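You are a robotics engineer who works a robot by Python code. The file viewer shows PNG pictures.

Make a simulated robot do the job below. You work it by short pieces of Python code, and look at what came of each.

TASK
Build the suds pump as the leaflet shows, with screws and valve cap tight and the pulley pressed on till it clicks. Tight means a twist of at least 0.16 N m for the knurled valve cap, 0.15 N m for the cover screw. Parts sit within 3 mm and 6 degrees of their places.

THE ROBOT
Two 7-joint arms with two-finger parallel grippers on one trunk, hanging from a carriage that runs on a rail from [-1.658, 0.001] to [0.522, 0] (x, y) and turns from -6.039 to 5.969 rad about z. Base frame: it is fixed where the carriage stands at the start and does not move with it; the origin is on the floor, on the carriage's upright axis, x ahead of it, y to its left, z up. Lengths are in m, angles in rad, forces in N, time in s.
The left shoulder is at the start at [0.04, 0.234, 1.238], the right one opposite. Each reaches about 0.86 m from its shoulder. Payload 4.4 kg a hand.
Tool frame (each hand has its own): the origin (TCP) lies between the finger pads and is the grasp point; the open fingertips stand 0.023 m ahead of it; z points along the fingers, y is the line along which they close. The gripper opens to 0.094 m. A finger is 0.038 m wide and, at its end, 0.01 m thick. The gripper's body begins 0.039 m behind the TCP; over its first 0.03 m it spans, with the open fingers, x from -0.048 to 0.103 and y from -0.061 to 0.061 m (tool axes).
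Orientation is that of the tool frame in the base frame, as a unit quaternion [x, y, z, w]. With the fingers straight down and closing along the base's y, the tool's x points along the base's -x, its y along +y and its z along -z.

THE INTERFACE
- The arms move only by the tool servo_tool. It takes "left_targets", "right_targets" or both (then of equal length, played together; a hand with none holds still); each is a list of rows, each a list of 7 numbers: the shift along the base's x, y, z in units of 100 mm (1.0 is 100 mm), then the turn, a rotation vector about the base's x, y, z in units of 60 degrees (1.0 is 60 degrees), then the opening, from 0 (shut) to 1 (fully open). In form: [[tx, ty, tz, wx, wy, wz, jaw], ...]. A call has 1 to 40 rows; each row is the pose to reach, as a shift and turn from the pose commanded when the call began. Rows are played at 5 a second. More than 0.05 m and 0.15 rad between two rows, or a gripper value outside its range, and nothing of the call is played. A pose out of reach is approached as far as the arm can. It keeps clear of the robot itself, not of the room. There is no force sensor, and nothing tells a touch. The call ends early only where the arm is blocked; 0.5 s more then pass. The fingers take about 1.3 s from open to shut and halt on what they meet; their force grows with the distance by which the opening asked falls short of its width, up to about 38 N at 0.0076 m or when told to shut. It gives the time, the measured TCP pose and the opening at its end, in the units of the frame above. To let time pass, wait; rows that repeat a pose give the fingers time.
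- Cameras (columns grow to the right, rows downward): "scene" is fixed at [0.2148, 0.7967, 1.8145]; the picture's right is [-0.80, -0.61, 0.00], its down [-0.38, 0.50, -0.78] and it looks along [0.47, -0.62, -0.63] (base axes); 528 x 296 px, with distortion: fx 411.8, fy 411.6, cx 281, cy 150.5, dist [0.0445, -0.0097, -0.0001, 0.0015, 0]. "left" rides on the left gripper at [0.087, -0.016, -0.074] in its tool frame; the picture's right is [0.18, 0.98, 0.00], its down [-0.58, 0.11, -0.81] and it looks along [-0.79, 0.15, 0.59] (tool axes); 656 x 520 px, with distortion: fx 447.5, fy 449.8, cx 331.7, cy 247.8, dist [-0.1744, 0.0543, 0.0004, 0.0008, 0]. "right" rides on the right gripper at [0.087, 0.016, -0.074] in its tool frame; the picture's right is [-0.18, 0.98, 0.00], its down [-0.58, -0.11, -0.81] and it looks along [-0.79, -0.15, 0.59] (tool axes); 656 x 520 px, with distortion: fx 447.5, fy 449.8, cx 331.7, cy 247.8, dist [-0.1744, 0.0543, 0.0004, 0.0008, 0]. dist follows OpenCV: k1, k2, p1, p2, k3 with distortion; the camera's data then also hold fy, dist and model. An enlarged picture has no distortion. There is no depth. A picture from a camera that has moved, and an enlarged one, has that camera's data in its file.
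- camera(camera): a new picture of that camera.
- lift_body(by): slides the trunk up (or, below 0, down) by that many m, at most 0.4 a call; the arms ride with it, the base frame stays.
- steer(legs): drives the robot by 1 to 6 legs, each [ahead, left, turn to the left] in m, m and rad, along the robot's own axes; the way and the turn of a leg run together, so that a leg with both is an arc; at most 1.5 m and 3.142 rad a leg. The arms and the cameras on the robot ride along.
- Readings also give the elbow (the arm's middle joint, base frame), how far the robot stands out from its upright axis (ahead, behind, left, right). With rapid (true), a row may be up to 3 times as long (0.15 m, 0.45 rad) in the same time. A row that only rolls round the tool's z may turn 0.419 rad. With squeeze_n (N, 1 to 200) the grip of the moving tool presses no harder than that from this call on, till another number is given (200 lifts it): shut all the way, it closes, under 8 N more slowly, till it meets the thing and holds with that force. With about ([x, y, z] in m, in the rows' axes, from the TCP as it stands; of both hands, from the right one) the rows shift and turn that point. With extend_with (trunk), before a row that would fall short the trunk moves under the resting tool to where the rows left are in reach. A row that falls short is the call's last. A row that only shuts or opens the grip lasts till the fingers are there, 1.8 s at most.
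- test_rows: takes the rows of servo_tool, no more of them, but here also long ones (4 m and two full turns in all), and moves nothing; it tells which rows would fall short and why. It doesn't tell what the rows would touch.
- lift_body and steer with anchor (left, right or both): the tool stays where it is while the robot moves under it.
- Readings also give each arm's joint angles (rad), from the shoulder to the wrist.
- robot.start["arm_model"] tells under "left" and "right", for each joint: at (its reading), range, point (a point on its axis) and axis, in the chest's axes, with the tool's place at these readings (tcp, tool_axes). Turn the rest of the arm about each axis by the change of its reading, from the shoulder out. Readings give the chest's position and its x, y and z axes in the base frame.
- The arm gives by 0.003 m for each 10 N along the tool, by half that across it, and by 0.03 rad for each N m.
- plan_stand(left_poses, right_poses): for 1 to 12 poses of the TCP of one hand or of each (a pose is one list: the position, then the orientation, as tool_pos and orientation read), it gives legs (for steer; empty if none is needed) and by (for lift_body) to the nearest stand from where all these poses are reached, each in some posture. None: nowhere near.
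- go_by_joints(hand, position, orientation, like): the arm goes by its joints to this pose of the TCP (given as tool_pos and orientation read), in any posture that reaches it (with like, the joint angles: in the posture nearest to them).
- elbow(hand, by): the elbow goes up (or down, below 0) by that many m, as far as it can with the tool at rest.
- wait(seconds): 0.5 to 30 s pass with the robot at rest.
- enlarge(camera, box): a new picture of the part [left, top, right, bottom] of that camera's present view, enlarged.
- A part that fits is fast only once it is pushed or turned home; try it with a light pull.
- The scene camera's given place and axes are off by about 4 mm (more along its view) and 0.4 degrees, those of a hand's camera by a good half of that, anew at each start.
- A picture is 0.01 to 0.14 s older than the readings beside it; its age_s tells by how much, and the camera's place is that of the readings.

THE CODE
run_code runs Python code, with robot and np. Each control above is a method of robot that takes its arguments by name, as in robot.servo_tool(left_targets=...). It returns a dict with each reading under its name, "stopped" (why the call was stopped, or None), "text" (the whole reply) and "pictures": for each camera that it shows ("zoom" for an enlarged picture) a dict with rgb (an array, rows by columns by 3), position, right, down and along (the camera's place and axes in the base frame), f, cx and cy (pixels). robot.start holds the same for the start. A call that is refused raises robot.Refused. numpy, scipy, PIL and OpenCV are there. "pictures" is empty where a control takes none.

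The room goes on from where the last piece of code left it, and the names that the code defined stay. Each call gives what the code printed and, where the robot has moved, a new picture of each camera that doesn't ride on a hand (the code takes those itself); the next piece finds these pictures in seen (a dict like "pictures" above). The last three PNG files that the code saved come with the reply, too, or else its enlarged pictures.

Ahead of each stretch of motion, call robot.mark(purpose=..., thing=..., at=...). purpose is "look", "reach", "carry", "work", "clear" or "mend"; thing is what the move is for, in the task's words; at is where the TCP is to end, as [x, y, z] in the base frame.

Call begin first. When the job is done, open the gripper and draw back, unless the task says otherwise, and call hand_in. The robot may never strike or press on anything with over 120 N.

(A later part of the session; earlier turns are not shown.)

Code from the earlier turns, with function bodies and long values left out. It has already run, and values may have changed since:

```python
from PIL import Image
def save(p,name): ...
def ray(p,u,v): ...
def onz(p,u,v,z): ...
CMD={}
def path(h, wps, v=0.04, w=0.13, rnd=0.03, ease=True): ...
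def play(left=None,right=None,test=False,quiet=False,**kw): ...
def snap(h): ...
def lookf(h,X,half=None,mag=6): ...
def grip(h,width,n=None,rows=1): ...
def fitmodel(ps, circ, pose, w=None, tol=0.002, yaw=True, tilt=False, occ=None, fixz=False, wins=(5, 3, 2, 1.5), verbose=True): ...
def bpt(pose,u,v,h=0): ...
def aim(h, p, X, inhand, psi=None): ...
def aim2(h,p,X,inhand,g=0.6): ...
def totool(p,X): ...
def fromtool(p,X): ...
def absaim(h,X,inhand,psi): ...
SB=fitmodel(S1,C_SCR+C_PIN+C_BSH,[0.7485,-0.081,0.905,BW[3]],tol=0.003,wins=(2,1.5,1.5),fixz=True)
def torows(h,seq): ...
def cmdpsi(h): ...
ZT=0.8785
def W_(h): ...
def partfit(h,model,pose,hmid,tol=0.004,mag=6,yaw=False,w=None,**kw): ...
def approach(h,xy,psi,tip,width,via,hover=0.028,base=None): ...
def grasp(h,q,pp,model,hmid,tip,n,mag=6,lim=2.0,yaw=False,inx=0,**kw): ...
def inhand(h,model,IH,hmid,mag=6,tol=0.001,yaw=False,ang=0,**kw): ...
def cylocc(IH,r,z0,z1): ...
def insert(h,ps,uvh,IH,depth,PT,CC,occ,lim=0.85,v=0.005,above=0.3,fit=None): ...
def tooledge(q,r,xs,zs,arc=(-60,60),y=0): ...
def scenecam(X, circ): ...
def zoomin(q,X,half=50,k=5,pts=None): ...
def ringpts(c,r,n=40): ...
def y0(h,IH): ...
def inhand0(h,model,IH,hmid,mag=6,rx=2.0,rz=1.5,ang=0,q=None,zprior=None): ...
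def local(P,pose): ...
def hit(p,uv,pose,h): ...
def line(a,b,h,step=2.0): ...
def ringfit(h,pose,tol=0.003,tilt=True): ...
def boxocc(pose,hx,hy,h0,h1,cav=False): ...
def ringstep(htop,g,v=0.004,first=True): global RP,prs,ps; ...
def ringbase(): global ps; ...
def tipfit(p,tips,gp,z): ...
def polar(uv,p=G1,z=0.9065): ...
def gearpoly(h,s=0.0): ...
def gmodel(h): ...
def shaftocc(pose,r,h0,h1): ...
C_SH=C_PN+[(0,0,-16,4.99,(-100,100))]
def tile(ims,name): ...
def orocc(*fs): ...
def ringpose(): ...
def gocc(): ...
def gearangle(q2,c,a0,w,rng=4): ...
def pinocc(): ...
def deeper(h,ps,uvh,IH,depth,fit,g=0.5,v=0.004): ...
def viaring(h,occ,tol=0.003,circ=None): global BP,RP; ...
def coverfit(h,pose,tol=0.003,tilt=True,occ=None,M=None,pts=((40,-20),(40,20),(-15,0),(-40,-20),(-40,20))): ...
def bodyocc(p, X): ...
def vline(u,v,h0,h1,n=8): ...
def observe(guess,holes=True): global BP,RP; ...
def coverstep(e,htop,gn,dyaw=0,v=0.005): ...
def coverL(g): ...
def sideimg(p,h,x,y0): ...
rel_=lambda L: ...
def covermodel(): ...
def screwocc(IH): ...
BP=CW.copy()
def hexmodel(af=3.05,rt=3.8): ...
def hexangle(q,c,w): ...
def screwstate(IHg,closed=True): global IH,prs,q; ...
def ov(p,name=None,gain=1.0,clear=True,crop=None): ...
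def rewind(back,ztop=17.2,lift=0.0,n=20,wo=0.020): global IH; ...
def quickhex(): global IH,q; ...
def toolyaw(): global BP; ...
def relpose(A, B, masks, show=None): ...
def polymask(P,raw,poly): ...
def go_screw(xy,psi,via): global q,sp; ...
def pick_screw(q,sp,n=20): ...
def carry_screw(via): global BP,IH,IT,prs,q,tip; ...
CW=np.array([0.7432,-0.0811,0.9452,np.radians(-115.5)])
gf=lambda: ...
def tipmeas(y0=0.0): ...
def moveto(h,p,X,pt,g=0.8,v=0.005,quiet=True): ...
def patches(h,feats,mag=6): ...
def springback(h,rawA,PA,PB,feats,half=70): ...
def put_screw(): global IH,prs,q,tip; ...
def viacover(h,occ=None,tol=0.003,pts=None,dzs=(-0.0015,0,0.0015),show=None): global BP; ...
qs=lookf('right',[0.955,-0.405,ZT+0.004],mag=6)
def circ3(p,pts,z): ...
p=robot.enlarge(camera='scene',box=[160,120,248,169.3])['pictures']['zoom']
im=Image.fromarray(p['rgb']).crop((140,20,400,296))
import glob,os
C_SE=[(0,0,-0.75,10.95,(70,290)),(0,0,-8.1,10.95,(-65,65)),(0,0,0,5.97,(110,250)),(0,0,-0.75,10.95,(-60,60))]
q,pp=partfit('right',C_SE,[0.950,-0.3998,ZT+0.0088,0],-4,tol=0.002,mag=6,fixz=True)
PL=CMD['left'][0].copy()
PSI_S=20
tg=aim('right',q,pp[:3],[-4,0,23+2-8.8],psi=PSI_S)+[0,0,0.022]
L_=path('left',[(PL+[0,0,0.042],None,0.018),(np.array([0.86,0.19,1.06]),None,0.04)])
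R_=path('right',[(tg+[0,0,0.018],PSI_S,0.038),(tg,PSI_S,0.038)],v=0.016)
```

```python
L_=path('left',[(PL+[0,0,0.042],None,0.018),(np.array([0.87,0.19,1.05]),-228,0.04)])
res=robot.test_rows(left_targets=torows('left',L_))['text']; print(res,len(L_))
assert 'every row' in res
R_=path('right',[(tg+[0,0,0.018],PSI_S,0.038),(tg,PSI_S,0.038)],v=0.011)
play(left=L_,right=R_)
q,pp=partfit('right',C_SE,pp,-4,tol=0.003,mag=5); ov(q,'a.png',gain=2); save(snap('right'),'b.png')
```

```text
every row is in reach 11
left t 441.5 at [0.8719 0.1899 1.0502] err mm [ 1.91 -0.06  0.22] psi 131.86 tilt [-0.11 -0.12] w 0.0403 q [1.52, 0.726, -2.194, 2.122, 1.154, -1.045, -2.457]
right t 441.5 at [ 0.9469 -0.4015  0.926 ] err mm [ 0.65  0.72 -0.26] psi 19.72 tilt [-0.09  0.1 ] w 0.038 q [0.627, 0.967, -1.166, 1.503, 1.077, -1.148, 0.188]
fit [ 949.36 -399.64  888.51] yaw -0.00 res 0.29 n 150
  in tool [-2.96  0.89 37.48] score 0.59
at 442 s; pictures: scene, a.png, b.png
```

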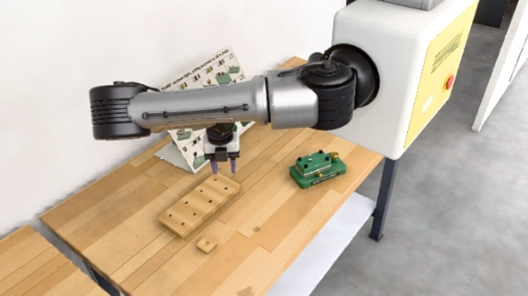

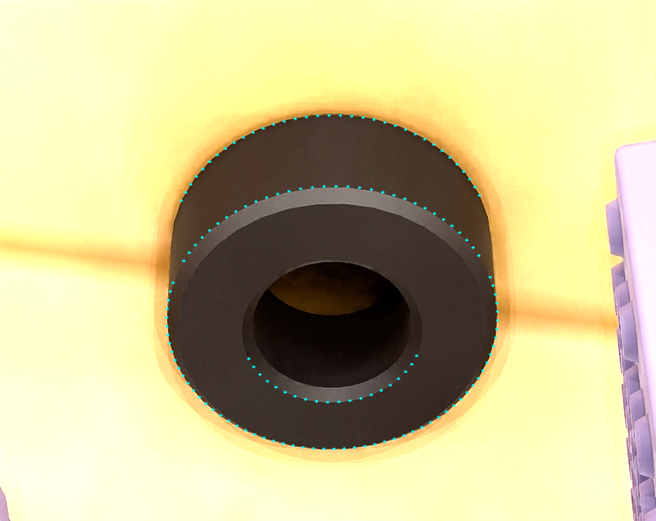

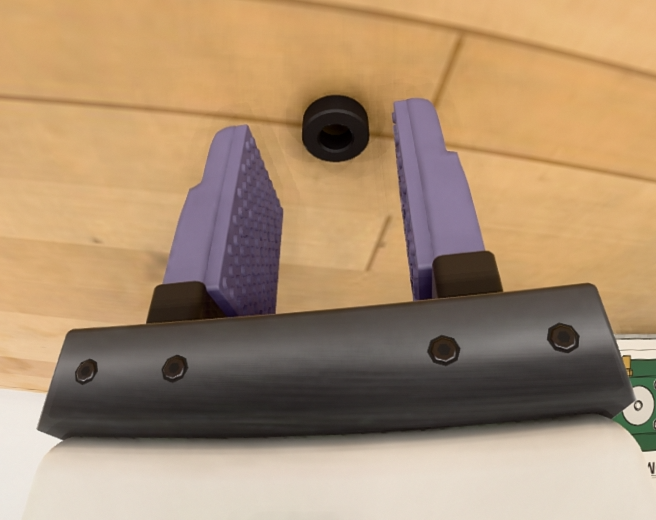

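```python
C_SE=[(0,0,-0.75,11,(70,290)),(0,0,-8.15,11,(-65,65)),(0,0,0,6.0,(110,250)),(0,0,-0.75,11,(-60,60))]
q,pp=partfit('right',C_SE,pp,-4,tol=0.001,mag=5)
IHS,q,pp=grasp('right',q,pp,C_SE,-4,-6.3,20,mag=5,inx=-4); print(IHS)
```

```text
fit [ 949.83 -399.57  887.96] yaw -0.00 res 0.29 n 153
  in tool [-3.43  0.8  38.03] score 0.59
right t 442.5 at [ 0.9457 -0.4008  0.9029] err mm [ 0.26  0.85 -2.05] psi 19.77 tilt [-0.27 -0.09] w 0.038 q [0.606, 0.935, -1.173, 1.449, 1.061, -1.112, 0.175]
fit [ 951.26 -400.24  886.72] yaw -0.00 res 0.35 n 153
  in tool [-5.52 -1.35 16.13] score 0.51
right t 444.1 at [ 0.9461 -0.4008  0.9028] err mm [ 0.67  0.82 -2.13] psi 19.78 tilt [-0.25 -0.12] w 0.0212 q [0.606, 0.934, -1.173, 1.447, 1.061, -1.112, 0.175]
fit [ 950.92 -399.06  887.41] yaw -0.00 res 0.44 n 117
  in tool [-5.21  0.06 15.35] score 0.51
[-5.2092  0.0607 15.3544]
at 444 s; pictures: scene, a.png
```

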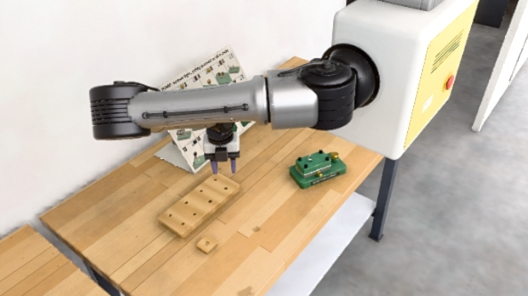

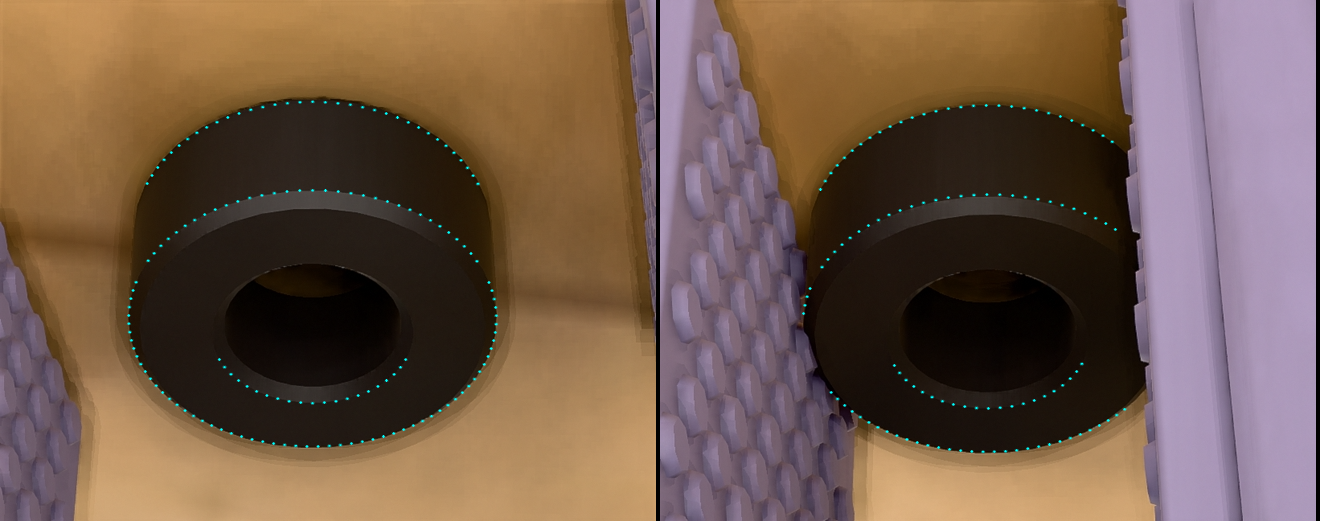

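```python
h='right'; SHT=bpt(CW,-15.1,0,25.5); PSI_P=64.5
robot.mark(purpose='carry',thing='seal',at=[float(x) for x in bpt(CW,-10,0,24.5)])
bot=np.array([IHS[0],0,IHS[2]+8.9]); P0=CMD[h][0].copy()
tg=absaim(h,SHT+[0,0,0.008],bot,PSI_P)
sq=path(h,[(P0+[-0.005,0.008,0.04],None,None),(np.array([0.88,-0.29,1.015]),36,None),(tg+[0.008,-0.014,0.018],PSI_P,None),(tg,PSI_P,None)])
res=robot.test_rows(right_targets=torows(h,sq))['text']; print(res); assert 'every row' in res
play(right=sq)
IHS,q=inhand0(h,C_SE,IHS,-4,mag=5); a=ov(q,gain=1.8)
sealocc=lambda: cylocc(IHS+[0,0,9],11.2,0,9)
save(snap(h),'b.png'); tile([a],'a.png')
```

```text
every row is in reach
right t 447.2 at [ 0.7458 -0.0723  1.0034] err mm [-1.26  0.22  0.09] psi 64.60 tilt [-0.12  0.12] w 0.0212 q [0.627, 0.536, -1.499, 2.234, 0.67, -1.705, 0.473]
  in hand [-5.31  0.   15.45] score 0.55
at 447 s; pictures: scene, b.png, a.png
```

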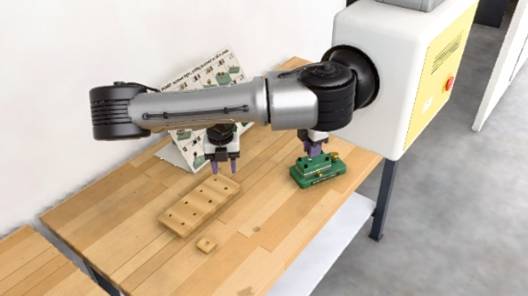

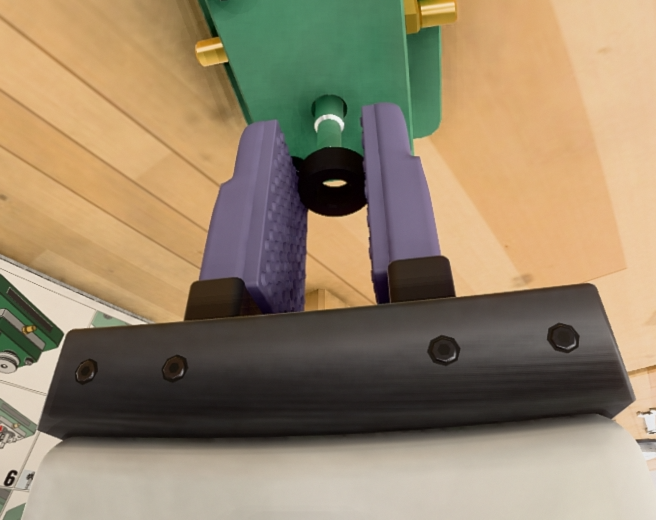

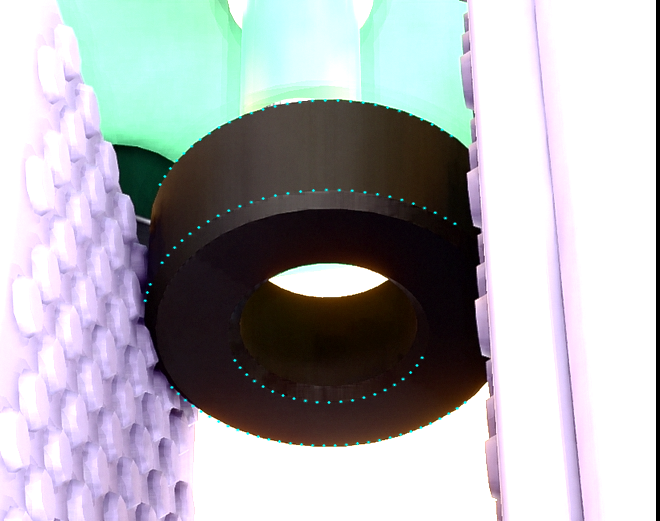

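```python
prs=viacover(h,sealocc(),show='a.png',pts=[(-15,0),(5,26),(5,-26),(-20,26),(-20,-26),(25,20),(25,-20)])
print('shaft top in tool',totool(prs[0],bpt(BP,-15.1,0,25.5))*1000)
q=lookf(h,bpt(BP,-15.1,0,9),mag=6)
M=[(0,0,-25.5,6.44,(-100,100)),(0,0,-16,4.99,(-100,100))]
g=fitmodel(q,M,[*bpt(BP,-15.1,0,25.5),0],w=W_(h),tol=0.0015,yaw=False,fixz=True,occ=sealocc()); print(totool(q,g)*1000); ov(q,'b.png',gain=1.2)
```

```text
fit [743.52 -81.07 945.8 ] yaw -115.26 res 0.15 n 166
shaft top in tool [-6.1286 -1.7813 32.1468]
fit [749.97 -67.44 971.3 ] yaw -0.00 res 0.24 n 61
[-6.1057 -1.7969 32.1467]
at 447 s; pictures: a.png, b.png
```

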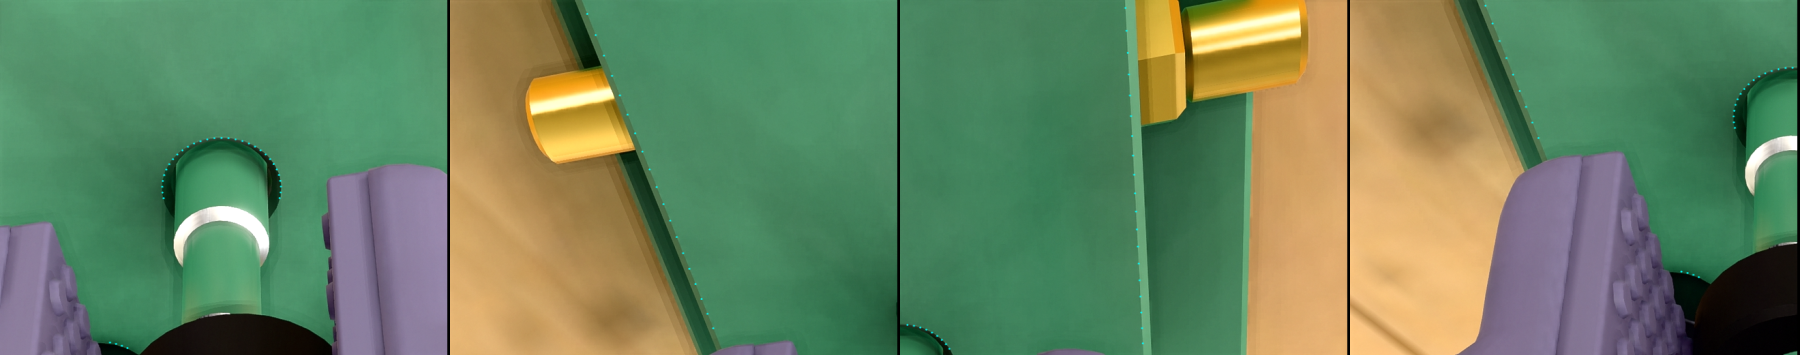

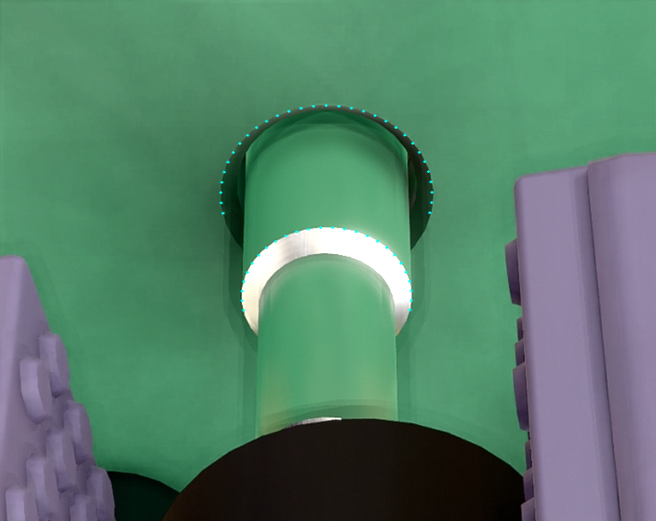

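```python
bot=np.array([IHS[0],0,IHS[2]+8.9])
t1=aim2(h,prs[0],bpt(BP,-15.1,0,25.5+2.5),bot,0.95); t2=aim2(h,prs[0],bpt(BP,-15.1,0,13),bot,0.95)
play(right=path(h,[(t1,None,None),(t2,None,None)],v=0.005,rnd=0.002))
IHS,q=inhand0(h,C_SE,IHS,-4,mag=5); a=ov(q,gain=1.5)
CP=[(-15,0),(5,26),(5,-26),(-20,26),(-20,-26),(25,20),(25,-20)]
prs=viacover(h,sealocc(),show='a.png',pts=CP); bot=np.array([IHS[0],0,IHS[2]+8.9])
print('error',totool(prs[0],bpt(BP,-15.1,0,0))*1000-bot); save(snap(h),'b.png')
```

```text
right t 448.7 at [ 0.7491 -0.0721  0.9831] err mm [0.16 0.33 0.04] psi 64.56 tilt [-0.1   0.16] w 0.0213 q [0.613, 0.539, -1.511, 2.18, 0.646, -1.655, 0.443]
  in hand [-7.49  0.   16.49] score 0.42
fit [742.28 -79.96 946.45] yaw -115.27 res 0.23 n 124
error [ 2.4205  2.7098 11.2788]
at 449 s; pictures: scene, a.png, b.png
```

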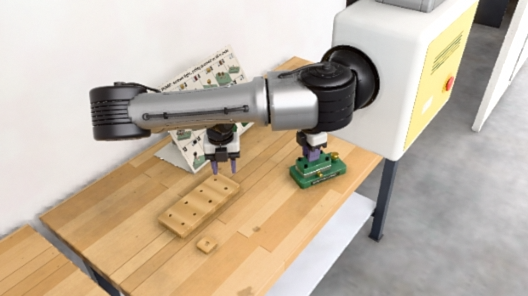

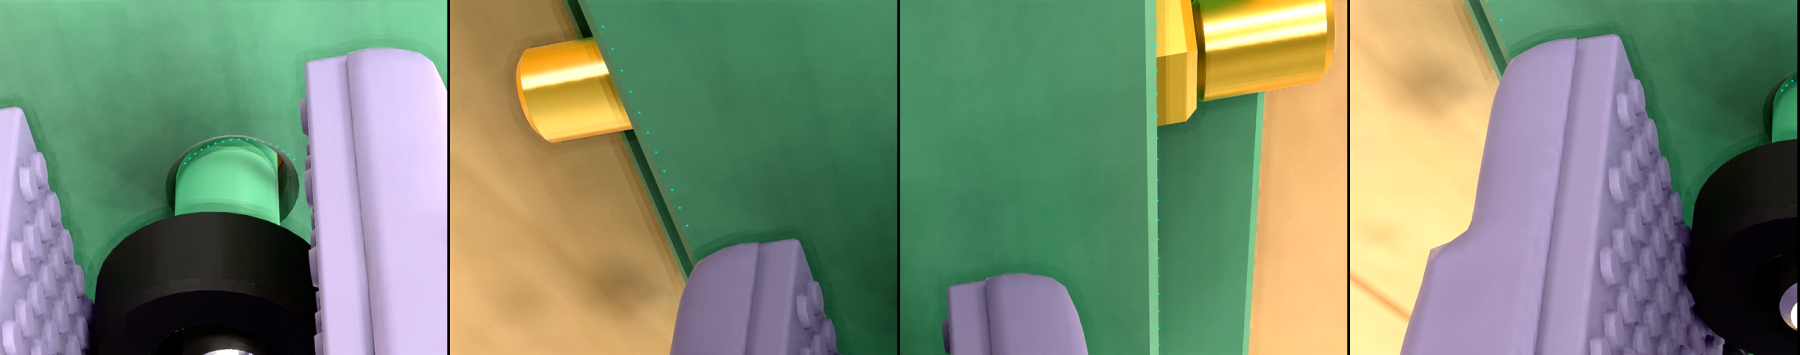

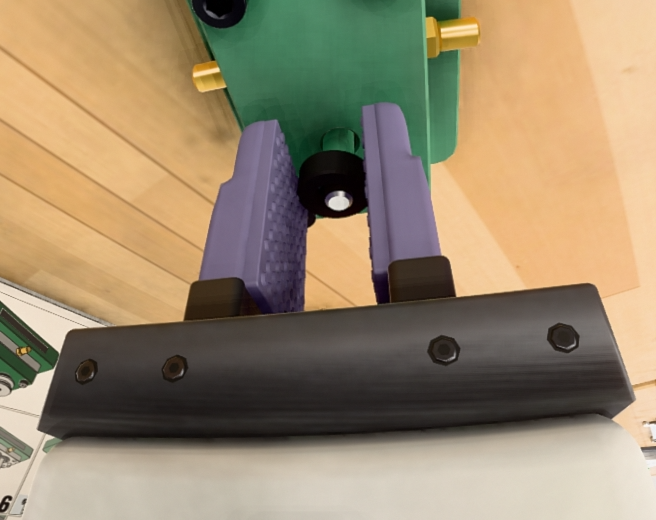

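```python
raw=snap(h); q=lookf(h,fromtool(raw,[-6,0,20]),mag=5)
g=fitmodel(q,C_SE,[*fromtool(q,[-7,0,16]),0],w=W_(h),tol=0.002,yaw=False,tilt=True); print(totool(q,g)*1000)
q['rgb0']=q['rgb'].copy(); q['rgb']=np.clip(255*(q['rgb0']/255.)**0.5,0,255).astype(np.uint8); ov(q,'a.png'); q['rgb']=q['rgb0']
g=fitmodel(q,C_SH[:1],[*fromtool(q,[-5.5,1.5,11.5]),0],w=W_(h),tol=0.003,yaw=False); print('shaft top',totool(q,g)*1000); ov(q,'b.png')
prs=viacover(h,sealocc(),show='c.png',pts=[(40,20),(40,-20),(-15,0),(5,26),(5,-26),(-20,-26),(25,-26)]); print(totool(prs[0],bpt(BP,-15.1,0,0))*1000)
```

```text
fit [751.7  -67.08 968.38] yaw 0.00 res 0.23 n 117 tilt [2.86 0.3 ]
[-5.6824 -0.2507 14.7329]
fit [749.97 -67.25 971.87] yaw -0.00 res 0.12 n 52
shaft top [-4.7872  1.2529 11.2406]
fit [742.51 -79.64 946.99] yaw -115.27 res 0.21 n 91
[-5.4604  2.6395 36.1311]
at 449 s; pictures: a.png, b.png, c.png
```

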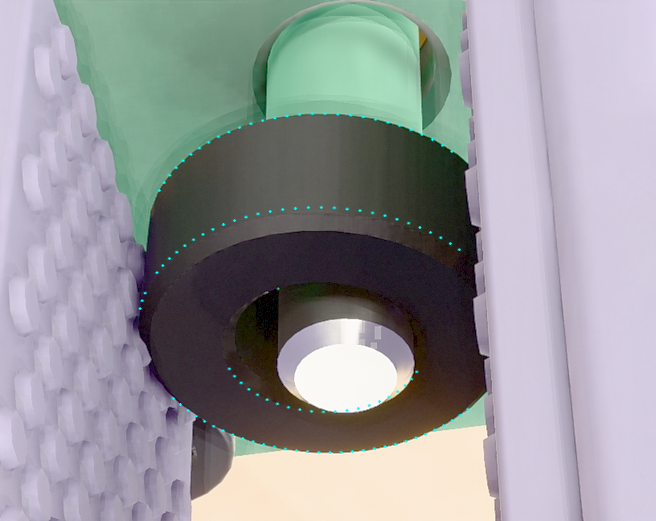

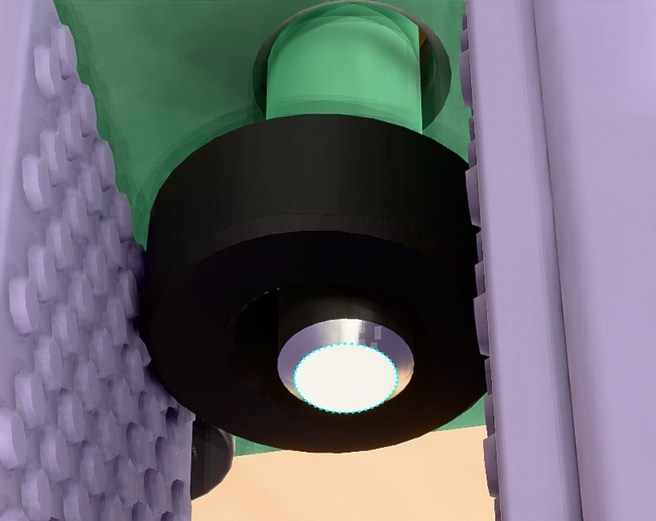

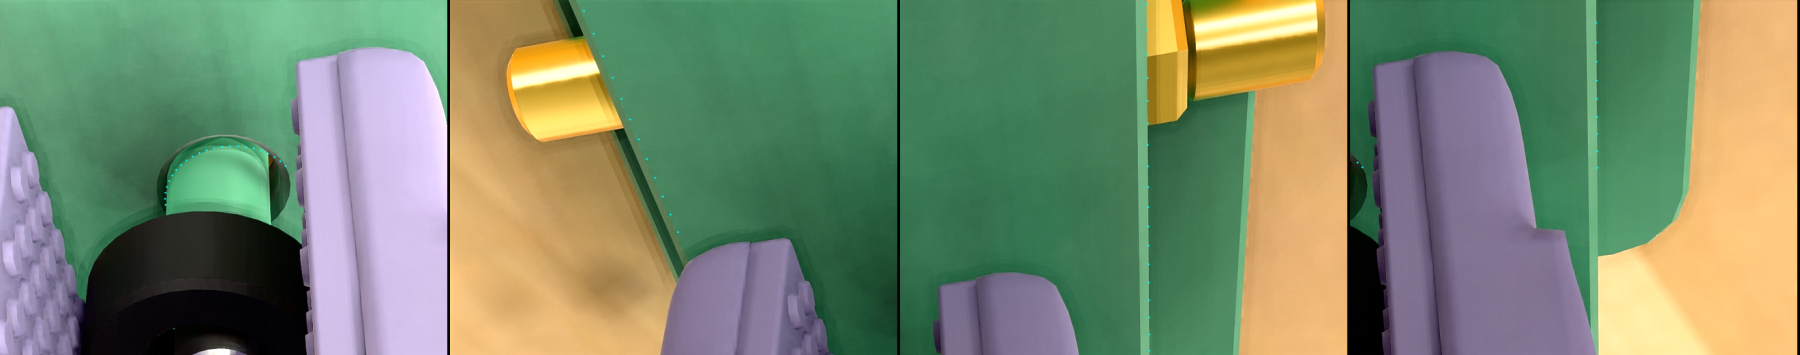

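```python
q=lookf(h,fromtool(raw,[-5,2,36.7]),mag=6)
g=fitmodel(q,[(0,0,0,6.44,(-100,100))],[*fromtool(q,[-4.8,2.2,36.7]),0],w=W_(h),tol=0.0012,yaw=False,fixz=True,occ=sealocc()); e=totool(q,g)*1000; print(e); a=ov(q)
bot=np.array([-5.2,0,24.2])
assert abs(e[1]-2.2)<1 and abs(e[0]+5)<1.5
t1=aim2(h,q,g[:3]+[0,0,0.0115],bot,0.7); t2=aim2(h,q,g[:3]+[0,0,0.006],bot,0.7)
play(right=path(h,[(t1,None,None),(t2,None,None)],v=0.003,rnd=0.001))
raw=snap(h); q=lookf(h,fromtool(raw,[-6,0,18]),mag=5)
g=fitmodel(q,C_SH[:1],[*fromtool(q,[-5.2,0,4.7]),0],w=W_(h),tol=0.003,yaw=False); print('shaft top',totool(q,g)*1000)
q['rgb']=np.clip(255*(q['rgb']/255.)**0.5,0,255).astype(np.uint8); tile([a,ov(q)],'a.png')
```

```text
fit [749.21 -66.9  946.42] yaw 0.00 res 0.47 n 30
[-4.7409  2.0212 36.6994]
right t 449.7 at [ 0.7488 -0.0715  0.9773] err mm [1.32 0.62 0.76] psi 64.62 tilt [0.05 0.22] w 0.0213 q [0.604, 0.536, -1.518, 2.166, 0.632, -1.644, 0.442]
fit [750.05 -67.   971.04] yaw -0.00 res 0.11 n 52
shaft top [-4.5922  0.7984  6.3041]
at 450 s; pictures: scene, a.png
```

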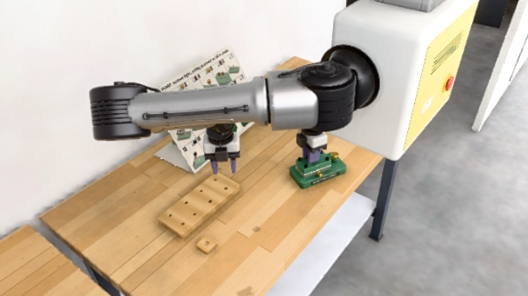

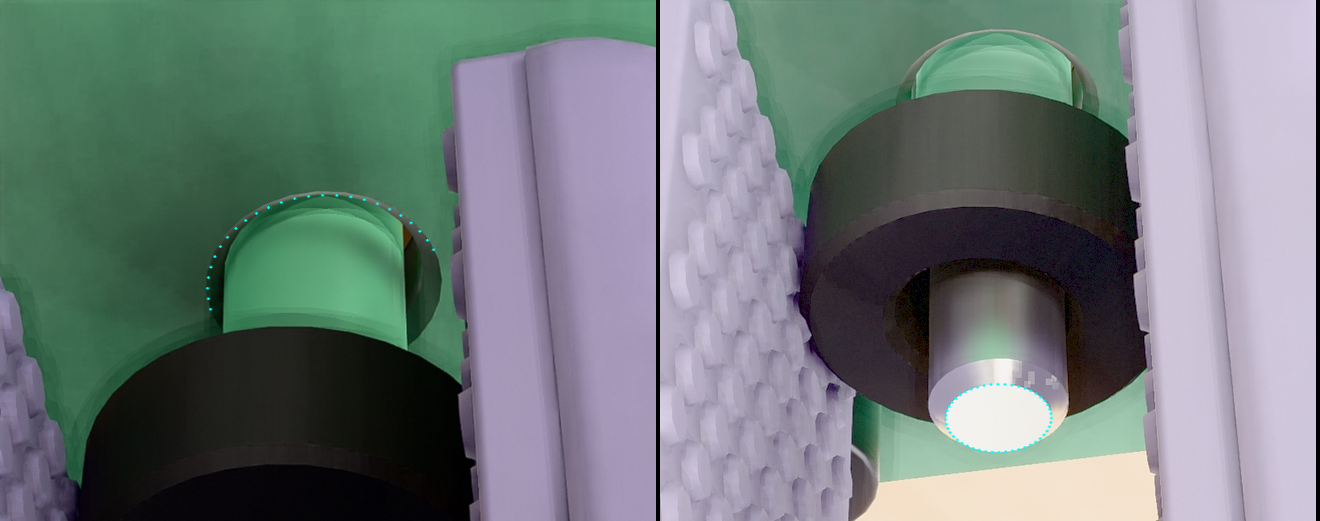

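```python
tg=aim2(h,q,g[:3]-[0,0,0.0255-0.0004],bot,0.7)
play(right=path(h,[(tg,None,None)],v=0.003))
raw=snap(h); q=lookf(h,fromtool(raw,[-6,0,14]),mag=4)
g=fitmodel(q,C_SH[:1],[*fromtool(q,[-5.0,0.3,-0.8]),0],w=W_(h),tol=0.003,yaw=False); print('shaft top',totool(q,g)*1000)
g2=fitmodel(q,C_SE,[*fromtool(q,[-5.3,0,15.3]),0],w=W_(h),tol=0.0012,yaw=False,tilt=True); print('seal',totool(q,g2)*1000)
q['rgb']=np.clip(255*(q['rgb']/255.)**0.5,0,255).astype(np.uint8); s=lookf('scene',bpt(SB,-15,0,45),mag=6); tile([ov(q),s['rgb']],'a.png')
```

```text
right t 450.8 at [ 0.7483 -0.0713  0.9695] err mm [1.49 1.02 0.11] psi 64.56 tilt [0.05 0.26] w 0.0213 q [0.597, 0.536, -1.524, 2.149, 0.621, -1.625, 0.433]
fit [750.2  -66.68 970.99] yaw 0.00 res 0.12 n 52
shaft top [-5.0205  0.2425 -1.4971]
fit [750.38 -66.92 955.71] yaw 0.00 res 0.24 n 117 tilt [3.91 1.53]
seal [-4.8183 -0.0393 13.78  ]
at 451 s; pictures: scene, a.png
```

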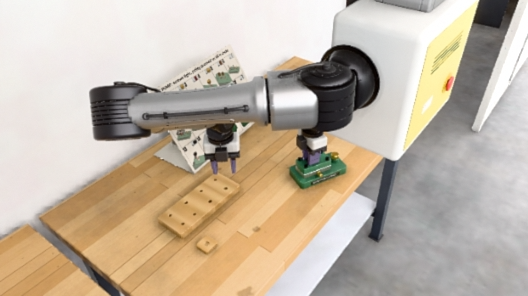

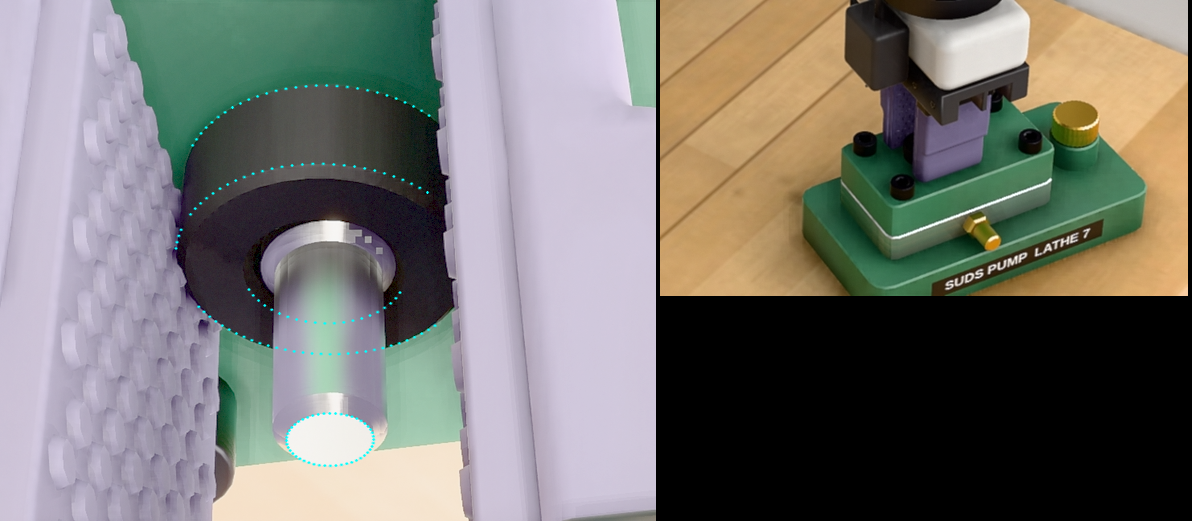

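```python
robot.mark(purpose='clear',thing='seal',at=[float(x) for x in CMD[h][0]+[0,0,0.045]])
grip(h,0.034)
raw=snap(h); q=lookf(h,fromtool(raw,[-6,0,14]),mag=4)
g=fitmodel(q,C_SH[:1],[*fromtool(q,[-5.0,0.3,-1.3]),0],w=W_(h),tol=0.003,yaw=False); print('shaft top',totool(q,g)*1000)
shocc=shaftocc(np.array([g[0],g[1],g[2]-0.0255,0]),4.2,9,25.5)
g2=fitmodel(q,C_SE,[*fromtool(q,[-5,0,15.0]),0],w=W_(h),tol=0.0015,yaw=False,tilt=True,occ=shocc); print('seal',totool(q,g2)*1000,'below shaft top',(g[2]-g2[2])*1000)
q['rgb']=np.clip(255*(q['rgb']/255.)**0.5,0,255).astype(np.uint8); s=lookf('scene',bpt(SB,-15,0,45),mag=6); tile([ov(q),s['rgb']],'a.png')
s=lookf('scene',[0.888+0.007,-0.567-0.002,0.885],mag=4); save(s,'b.png')
```

```text
right t 451.6 at [ 0.7468 -0.0719  0.9686] err mm [ 0.06  0.45 -0.74] psi 64.57 tilt [-0.04  0.2 ] w 0.0343 q [0.595, 0.536, -1.525, 2.147, 0.62, -1.623, 0.433]
fit [749.06 -67.15 970.91] yaw -0.00 res 0.16 n 52
shaft top [-5.2294  0.0305 -2.273 ]
fit [749.04 -67.2  954.25] yaw 0.00 res 0.39 n 124 tilt [0.34 0.4 ]
seal [-5.1323 -0.0032 14.3858] below shaft top 16.658953834893243
at 452 s; pictures: scene, a.png, b.png
```

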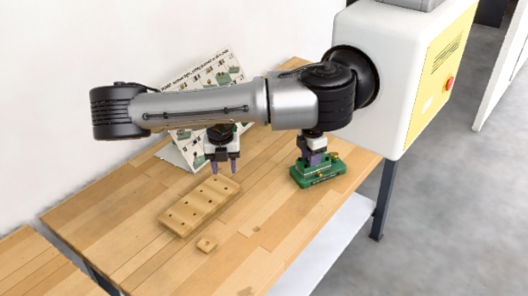

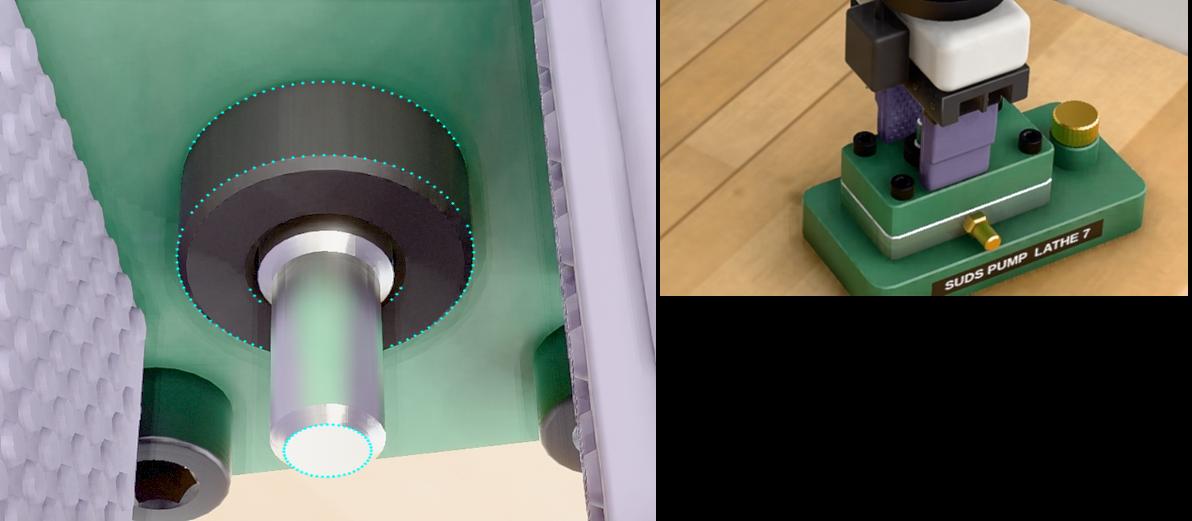

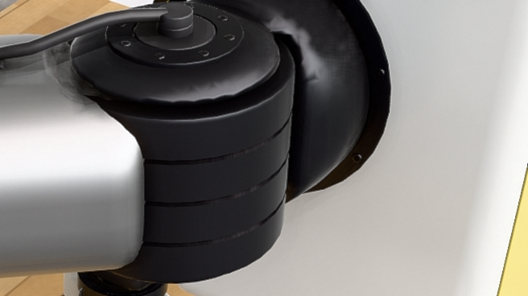

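```python
robot.mark(purpose='reach',thing='pulley',at=[0.888,-0.567,0.905])
P0=CMD[h][0].copy(); PSI_U=55
tg=absaim(h,[0.888,-0.567,0.895],[0,0,23+30],PSI_U)
sq=path(h,[(P0+[0,0,0.045],None,0.036),(np.array([0.86,-0.47,1.005]),PSI_U,0.06),(tg+[0,0,0.012],PSI_U,0.06),(tg,PSI_U,0.06)])
res=robot.test_rows(right_targets=torows(h,sq))['text']; print(res,len(sq)); assert 'every row' in res
play(right=sq)
raw=snap(h); save(raw,'b.png'); q=lookf(h,[0.888,-0.567,0.886],mag=3); save(q,'a.png')
```

```text
every row is in reach 16
right t 455.4 at [ 0.8874 -0.5679  0.9468] err mm [-0.24 -0.56 -1.56] psi 54.94 tilt [0.08 0.05] w 0.0602 q [0.658, 1.26, -1.309, 1.407, 1.389, -0.925, -0.789]
at 455 s; pictures: scene, b.png, a.png
```

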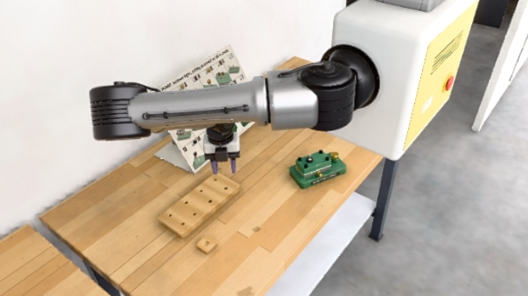

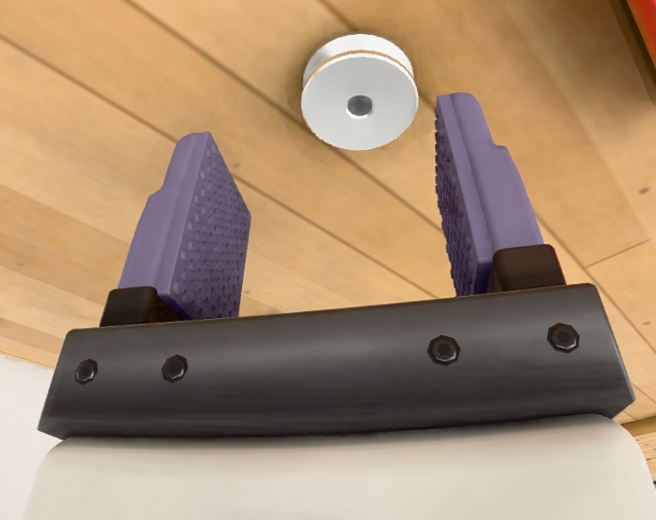

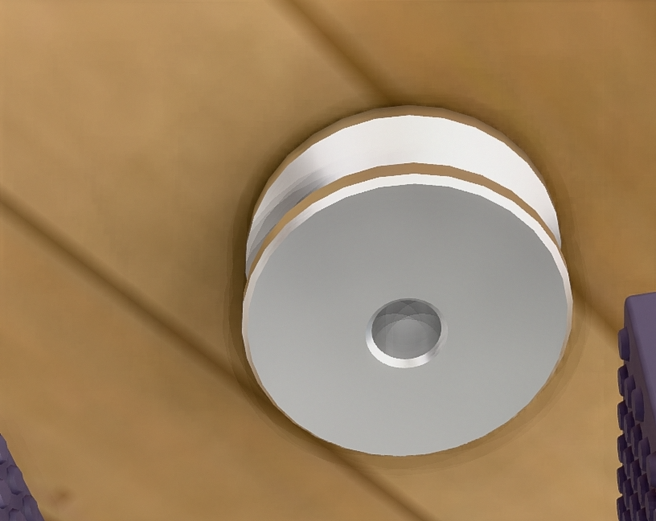

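```python
for hh in (0.013,0.014,0.015,0.016):
    print(hh,'top edge',circ3(q,[(410,173),(243,320),(572,305),(405,456)],ZT+hh-0.001),'face',circ3(q,[(410,184),(249,320),(566,308),(300,228),(520,225)],ZT+hh),'chamfer',circ3(q,[(365,332),(447,330),(405,367)],ZT+hh),'bore',circ3(q,[(371,328),(441,328),(406,357)],ZT+hh-0.001))
for hh in (0.002,0.003,0.004): print(hh,'lower flange top edge',circ3(q,[(412,115),(247,260),(561,240),(300,162),(520,160)],ZT+hh))
print('lower flange bottom',circ3(q,[(412,105),(300,152),(520,150)],ZT+0.001))
q6=lookf(h,onz(q,406,200,ZT+0.01),mag=6); save(q6,'a.png')
```

```text
0.013 top edge (array([ 883.13, -557.9 ]), np.float64(20.47)) face (array([ 883.16, -558.01]), np.float64(19.51)) chamfer (array([ 883.06, -558.16]), np.float64(5.08)) bore (array([ 883.  , -558.16]), np.float64(4.36))
0.014 top edge (array([ 882.67, -558.47]), np.float64(20.31)) face (array([ 882.69, -558.58]), np.float64(19.36)) chamfer (array([ 882.6 , -558.73]), np.float64(5.04)) bore (array([ 882.53, -558.72]), np.float64(4.33))
0.015 top edge (array([ 882.2 , -559.03]), np.float64(20.15)) face (array([ 882.22, -559.15]), np.float64(19.21)) chamfer (array([ 882.13, -559.3 ]), np.float64(5.01)) bore (array([ 882.07, -559.29]), np.float64(4.29))
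0.016 top edge (array([ 881.74, -559.6 ]), np.float64(20.0)) face (array([ 881.76, -559.72]), np.float64(19.06)) chamfer (array([ 881.66, -559.87]), np.float64(4.97)) bore (array([ 881.61, -559.85]), np.float64(4.26))
0.002 lower flange top edge (array([ 882.08, -559.  ]), np.float64(20.0))
0.003 lower flange top edge (array([ 881.65, -559.52]), np.float64(19.86))
0.004 lower flange top edge (array([ 881.23, -560.04]), np.float64(19.72))
lower flange bottom (array([ 880.09, -560.81]), np.float64(18.3))
at 455 s; pictures: a.png
```

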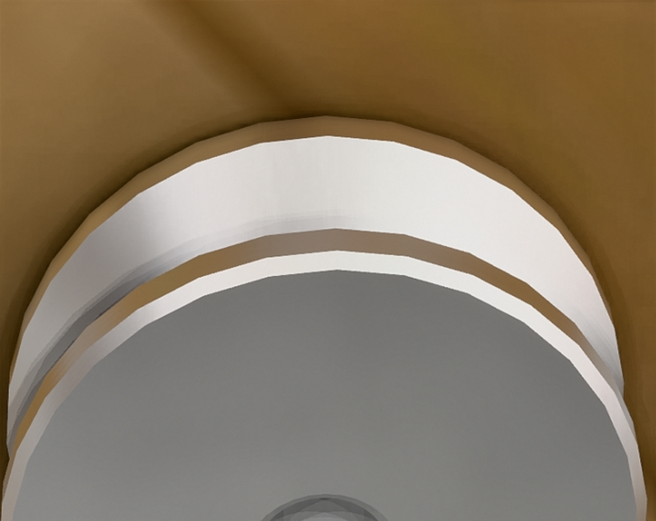

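```python
C_PU0=[(0,0,0,19.15,(-100,100)),(0,0,-0.85,20,'all'),(0,0,0,5.0,(100,260))]
g=fitmodel(q,C_PU0,[0.8818,-0.5595,ZT+0.016,0],w=W_(h),tol=0.001,yaw=False); print(totool(q,g)*1000, (g[2]-ZT)*1000)
for v in (116,136,229,251):
    o,d=ray(q6,331,v); a=d[:2]@d[:2]; b=2*(o[:2]-g[:2])@d[:2]; c=(o[:2]-g[:2])@(o[:2]-g[:2])-0.02**2; t=(-b-np.sqrt(b*b-4*a*c))/(2*a); print(v,((o+d*t)[2]-g[2])*1000)
ov(q,'a.png')
```

```text
fit [ 881.61 -559.9   894.59] yaw 0.00 res 0.32 n 211
[-3.1386  9.3084 52.2468] 16.090438898366145
116 -15.11461614504328
136 -12.831163963218373
229 -2.7670542164432987
251 -0.5111752880873066
at 455 s; pictures: a.png
```

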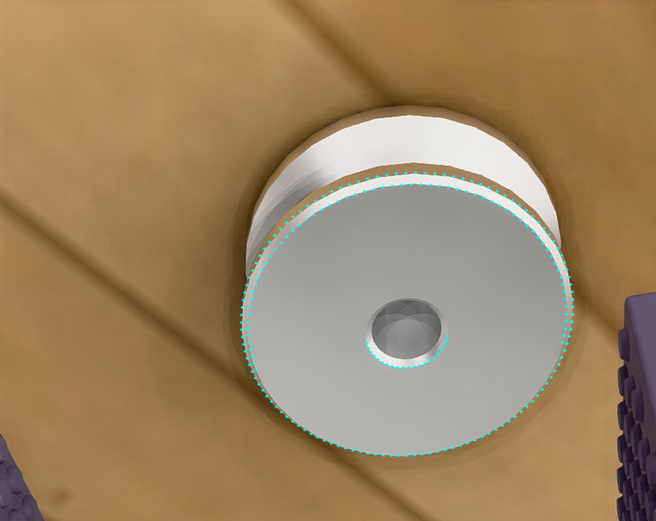

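```python
C_PU=[(0,0,0,19.15,(-100,100)),(0,0,-0.75,20,'all'),(0,0,0,5.0,(100,260)),(0,0,-12.95,20,(-60,60))]
q,pp=partfit(h,C_PU,g,-5,tol=0.001,mag=3)
tg=aim(h,q,pp[:3],[0,0,8.8]); P0=CMD[h][0]
play(right=path(h,[((tg[0],tg[1],P0[2]-0.018),None,None),(tg,None,0.054)],v=0.014))
q,pp=partfit(h,C_PU,pp,-5,tol=0.0025,mag=2.5); e=totool(q,pp)*1000; ov(q,'a.png')
```

```text
fit [ 881.73 -559.77  894.33] yaw 0.00 res 0.31 n 251
  in tool [-3.31  9.29 52.5 ] score 0.48
right t 456.9 at [ 0.8822 -0.5586  0.9052] err mm [0.19 0.63 0.5 ] psi 54.86 tilt [0.09 0.09] w 0.0551 q [0.607, 1.187, -1.321, 1.328, 1.367, -0.857, -0.789]
fit [ 882.94 -559.57  895.81] yaw 0.00 res 0.42 n 251
  in tool [ 0.38 -1.21  9.38] score 0.51
at 457 s; pictures: scene, a.png
```

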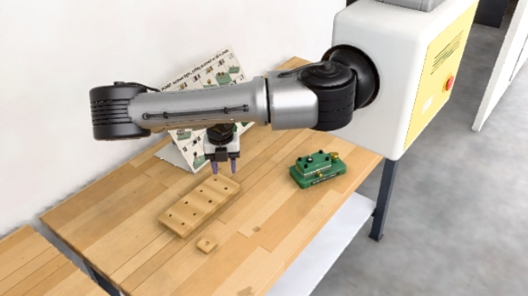

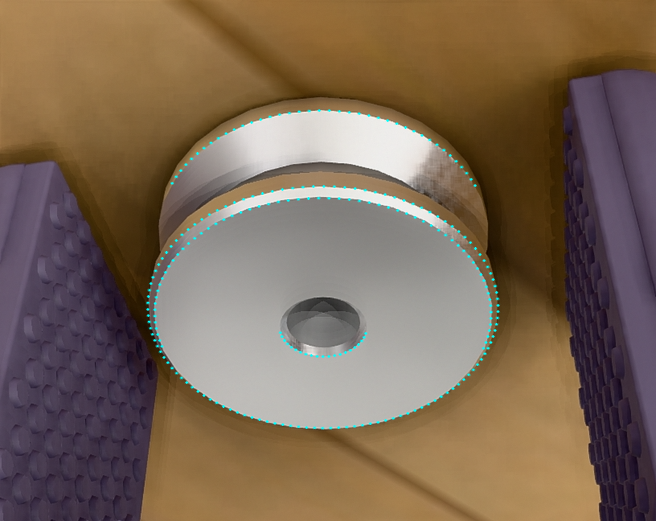

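```python
d=CMD[h][1]@np.array([0.0,-0.7,1.7])/1000
play(right=[(CMD[h][0]+d,CMD[h][1],0.047/0.094),(CMD[h][0]+d,CMD[h][1],0.0)],squeeze_n=38)
raw=snap(h); q,pp=partfit(h,C_PU,[*fromtool(raw,[0.3,0,8]),0],-5,tol=0.002,mag=2.5); IHP=totool(q,pp)*1000; a=ov(q)
q2=lookf(h,fromtool(raw,[5,-19,20]),mag=6); tile([a,q2['rgb']],'a.png')
```

```text
right t 458.1 at [ 0.8821 -0.5579  0.9018] err mm [-0.38  1.73 -1.19] psi 54.99 tilt [0.04 0.06] w 0.0386 q [0.607, 1.18, -1.321, 1.316, 1.37, -0.857, -0.796]
fit [ 881.46 -558.91  894.46] yaw 0.00 res 0.41 n 223
  in tool [ 1.24 -0.02  7.34] score 0.48
at 458 s; pictures: scene, a.png
```

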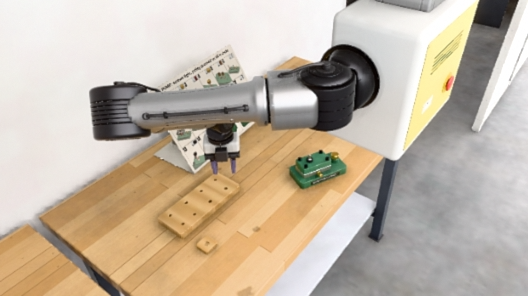

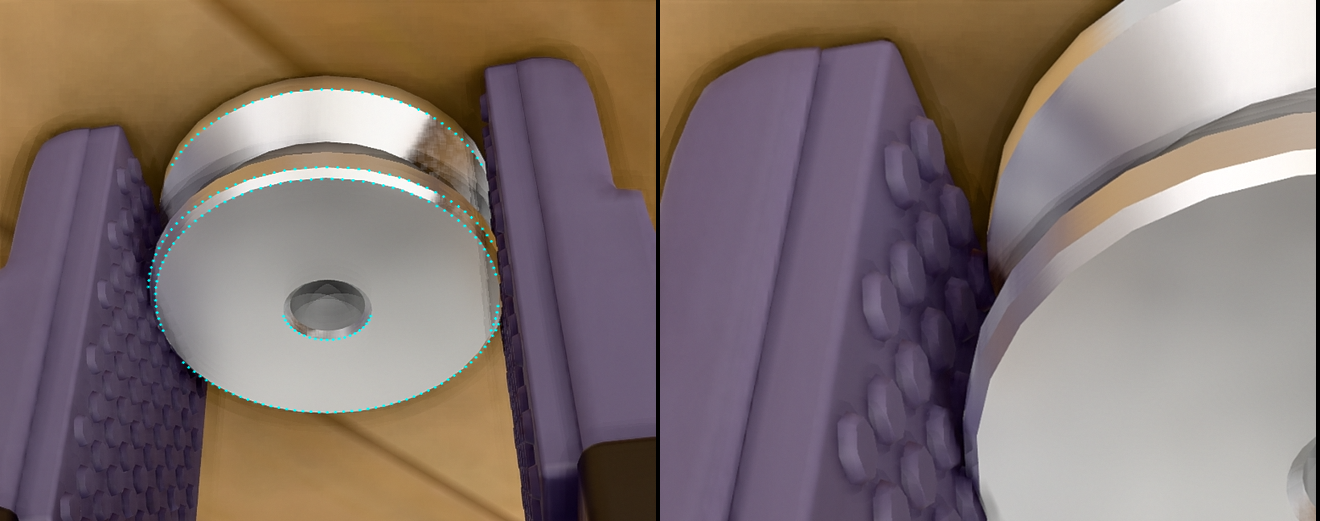

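```python
robot.mark(purpose='carry',thing='pulley',at=[float(x) for x in bpt(CW,-15.1,0,34)])
SHT=np.array([0.7497,-0.0672,0.971]); botP=np.array([IHP[0],0,IHP[2]+16]); P0=CMD[h][0].copy()
tg=absaim(h,SHT+[0,0,0.010],botP,PSI_P)
sq=path(h,[(P0+[0,0.008,0.045],None,None),(np.array([0.85,-0.44,1.01]),58,None),(tg+[0.005,-0.016,0.018],PSI_P,None),(tg,PSI_P,None)])
res=robot.test_rows(right_targets=torows(h,sq))['text']; print(res); assert 'every row' in res
play(right=sq)
raw=snap(h); save(raw,'b.png')
q,pp=partfit(h,C_PU,[*fromtool(raw,IHP),0],-5,tol=0.001,mag=2.5,tilt=False); IHP=totool(q,pp)*1000; a=ov(q)
pocc=lambda: cylocc(IHP+[0,0,16],20.2,0,16)
C_SS=[(0,0,-16,4.99,(-100,100)),(0,0,-16.7-0.75,11,(-100,100)),(0,0,-16.7-8.15,11,(-65,65)),(0,0,-16.7,10.25,(-60,60))]
q=lookf(h,SHT-[0,0,0.02],mag=5); g=fitmodel(q,C_SS,[*SHT,0],w=W_(h),tol=0.003,yaw=False,occ=pocc()); print('shaft top',totool(q,g)*1000); tile([a,ov(q,gain=1.3)],'a.png')
prs=viacover(h,orocc(pocc(),shaftocc(np.array([*bpt(CW,-15.1,0),0]),11.5,0,9)),pts=[(40,20),(40,-20),(5,26),(5,-26),(25,26),(25,-26)],show='c.png'); print('by cover',totool(prs[0],bpt(BP,-15.1,0,25.5))*1000)
```

```text
every row is in reach
right t 461.7 at [ 0.7502 -0.0646  1.0037] err mm [ 0.36  1.83 -1.01] psi 64.48 tilt [ 0.07 -0.02] w 0.0386 q [0.644, 0.513, -1.508, 2.213, 0.679, -1.707, 0.483]
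fit [749.81 -65.51 996.1 ] yaw 0.00 res 0.44 n 222
  in tool [ 1.03 -0.05  7.63] score 0.47
fit [750.2  -66.73 971.45] yaw 0.00 res 0.28 n 138
shaft top [ 1.9672 -0.909  32.2863]
Traceback (most recent call last):
  File "code171", line 12, in <module>
    prs=viacover(h,orocc(pocc(),shaftocc(np.array([*bpt(CW,-15.1,0),0]),11.5,0,9)),pts=[(40,20),(40,-20),(5,26),(5,-26),(25,26),(25,-26)],show='c.png'); print('by cover',totool(prs[0],bpt(BP,-15.1,0,25.5))*1000)
  File "code139", line 19, in viacover
    BP=fitmodel(prs,M,max(res,key=lambda a:a[0])[1],w=W_(h),tol=0,occ=oc,wins=(1.5,))
                      ~~~^^^^^^^^^^^^^^^^^^^^^^^
ValueError: max() iterable argument is empty
at 462 s; pictures: scene, b.png, a.png
```

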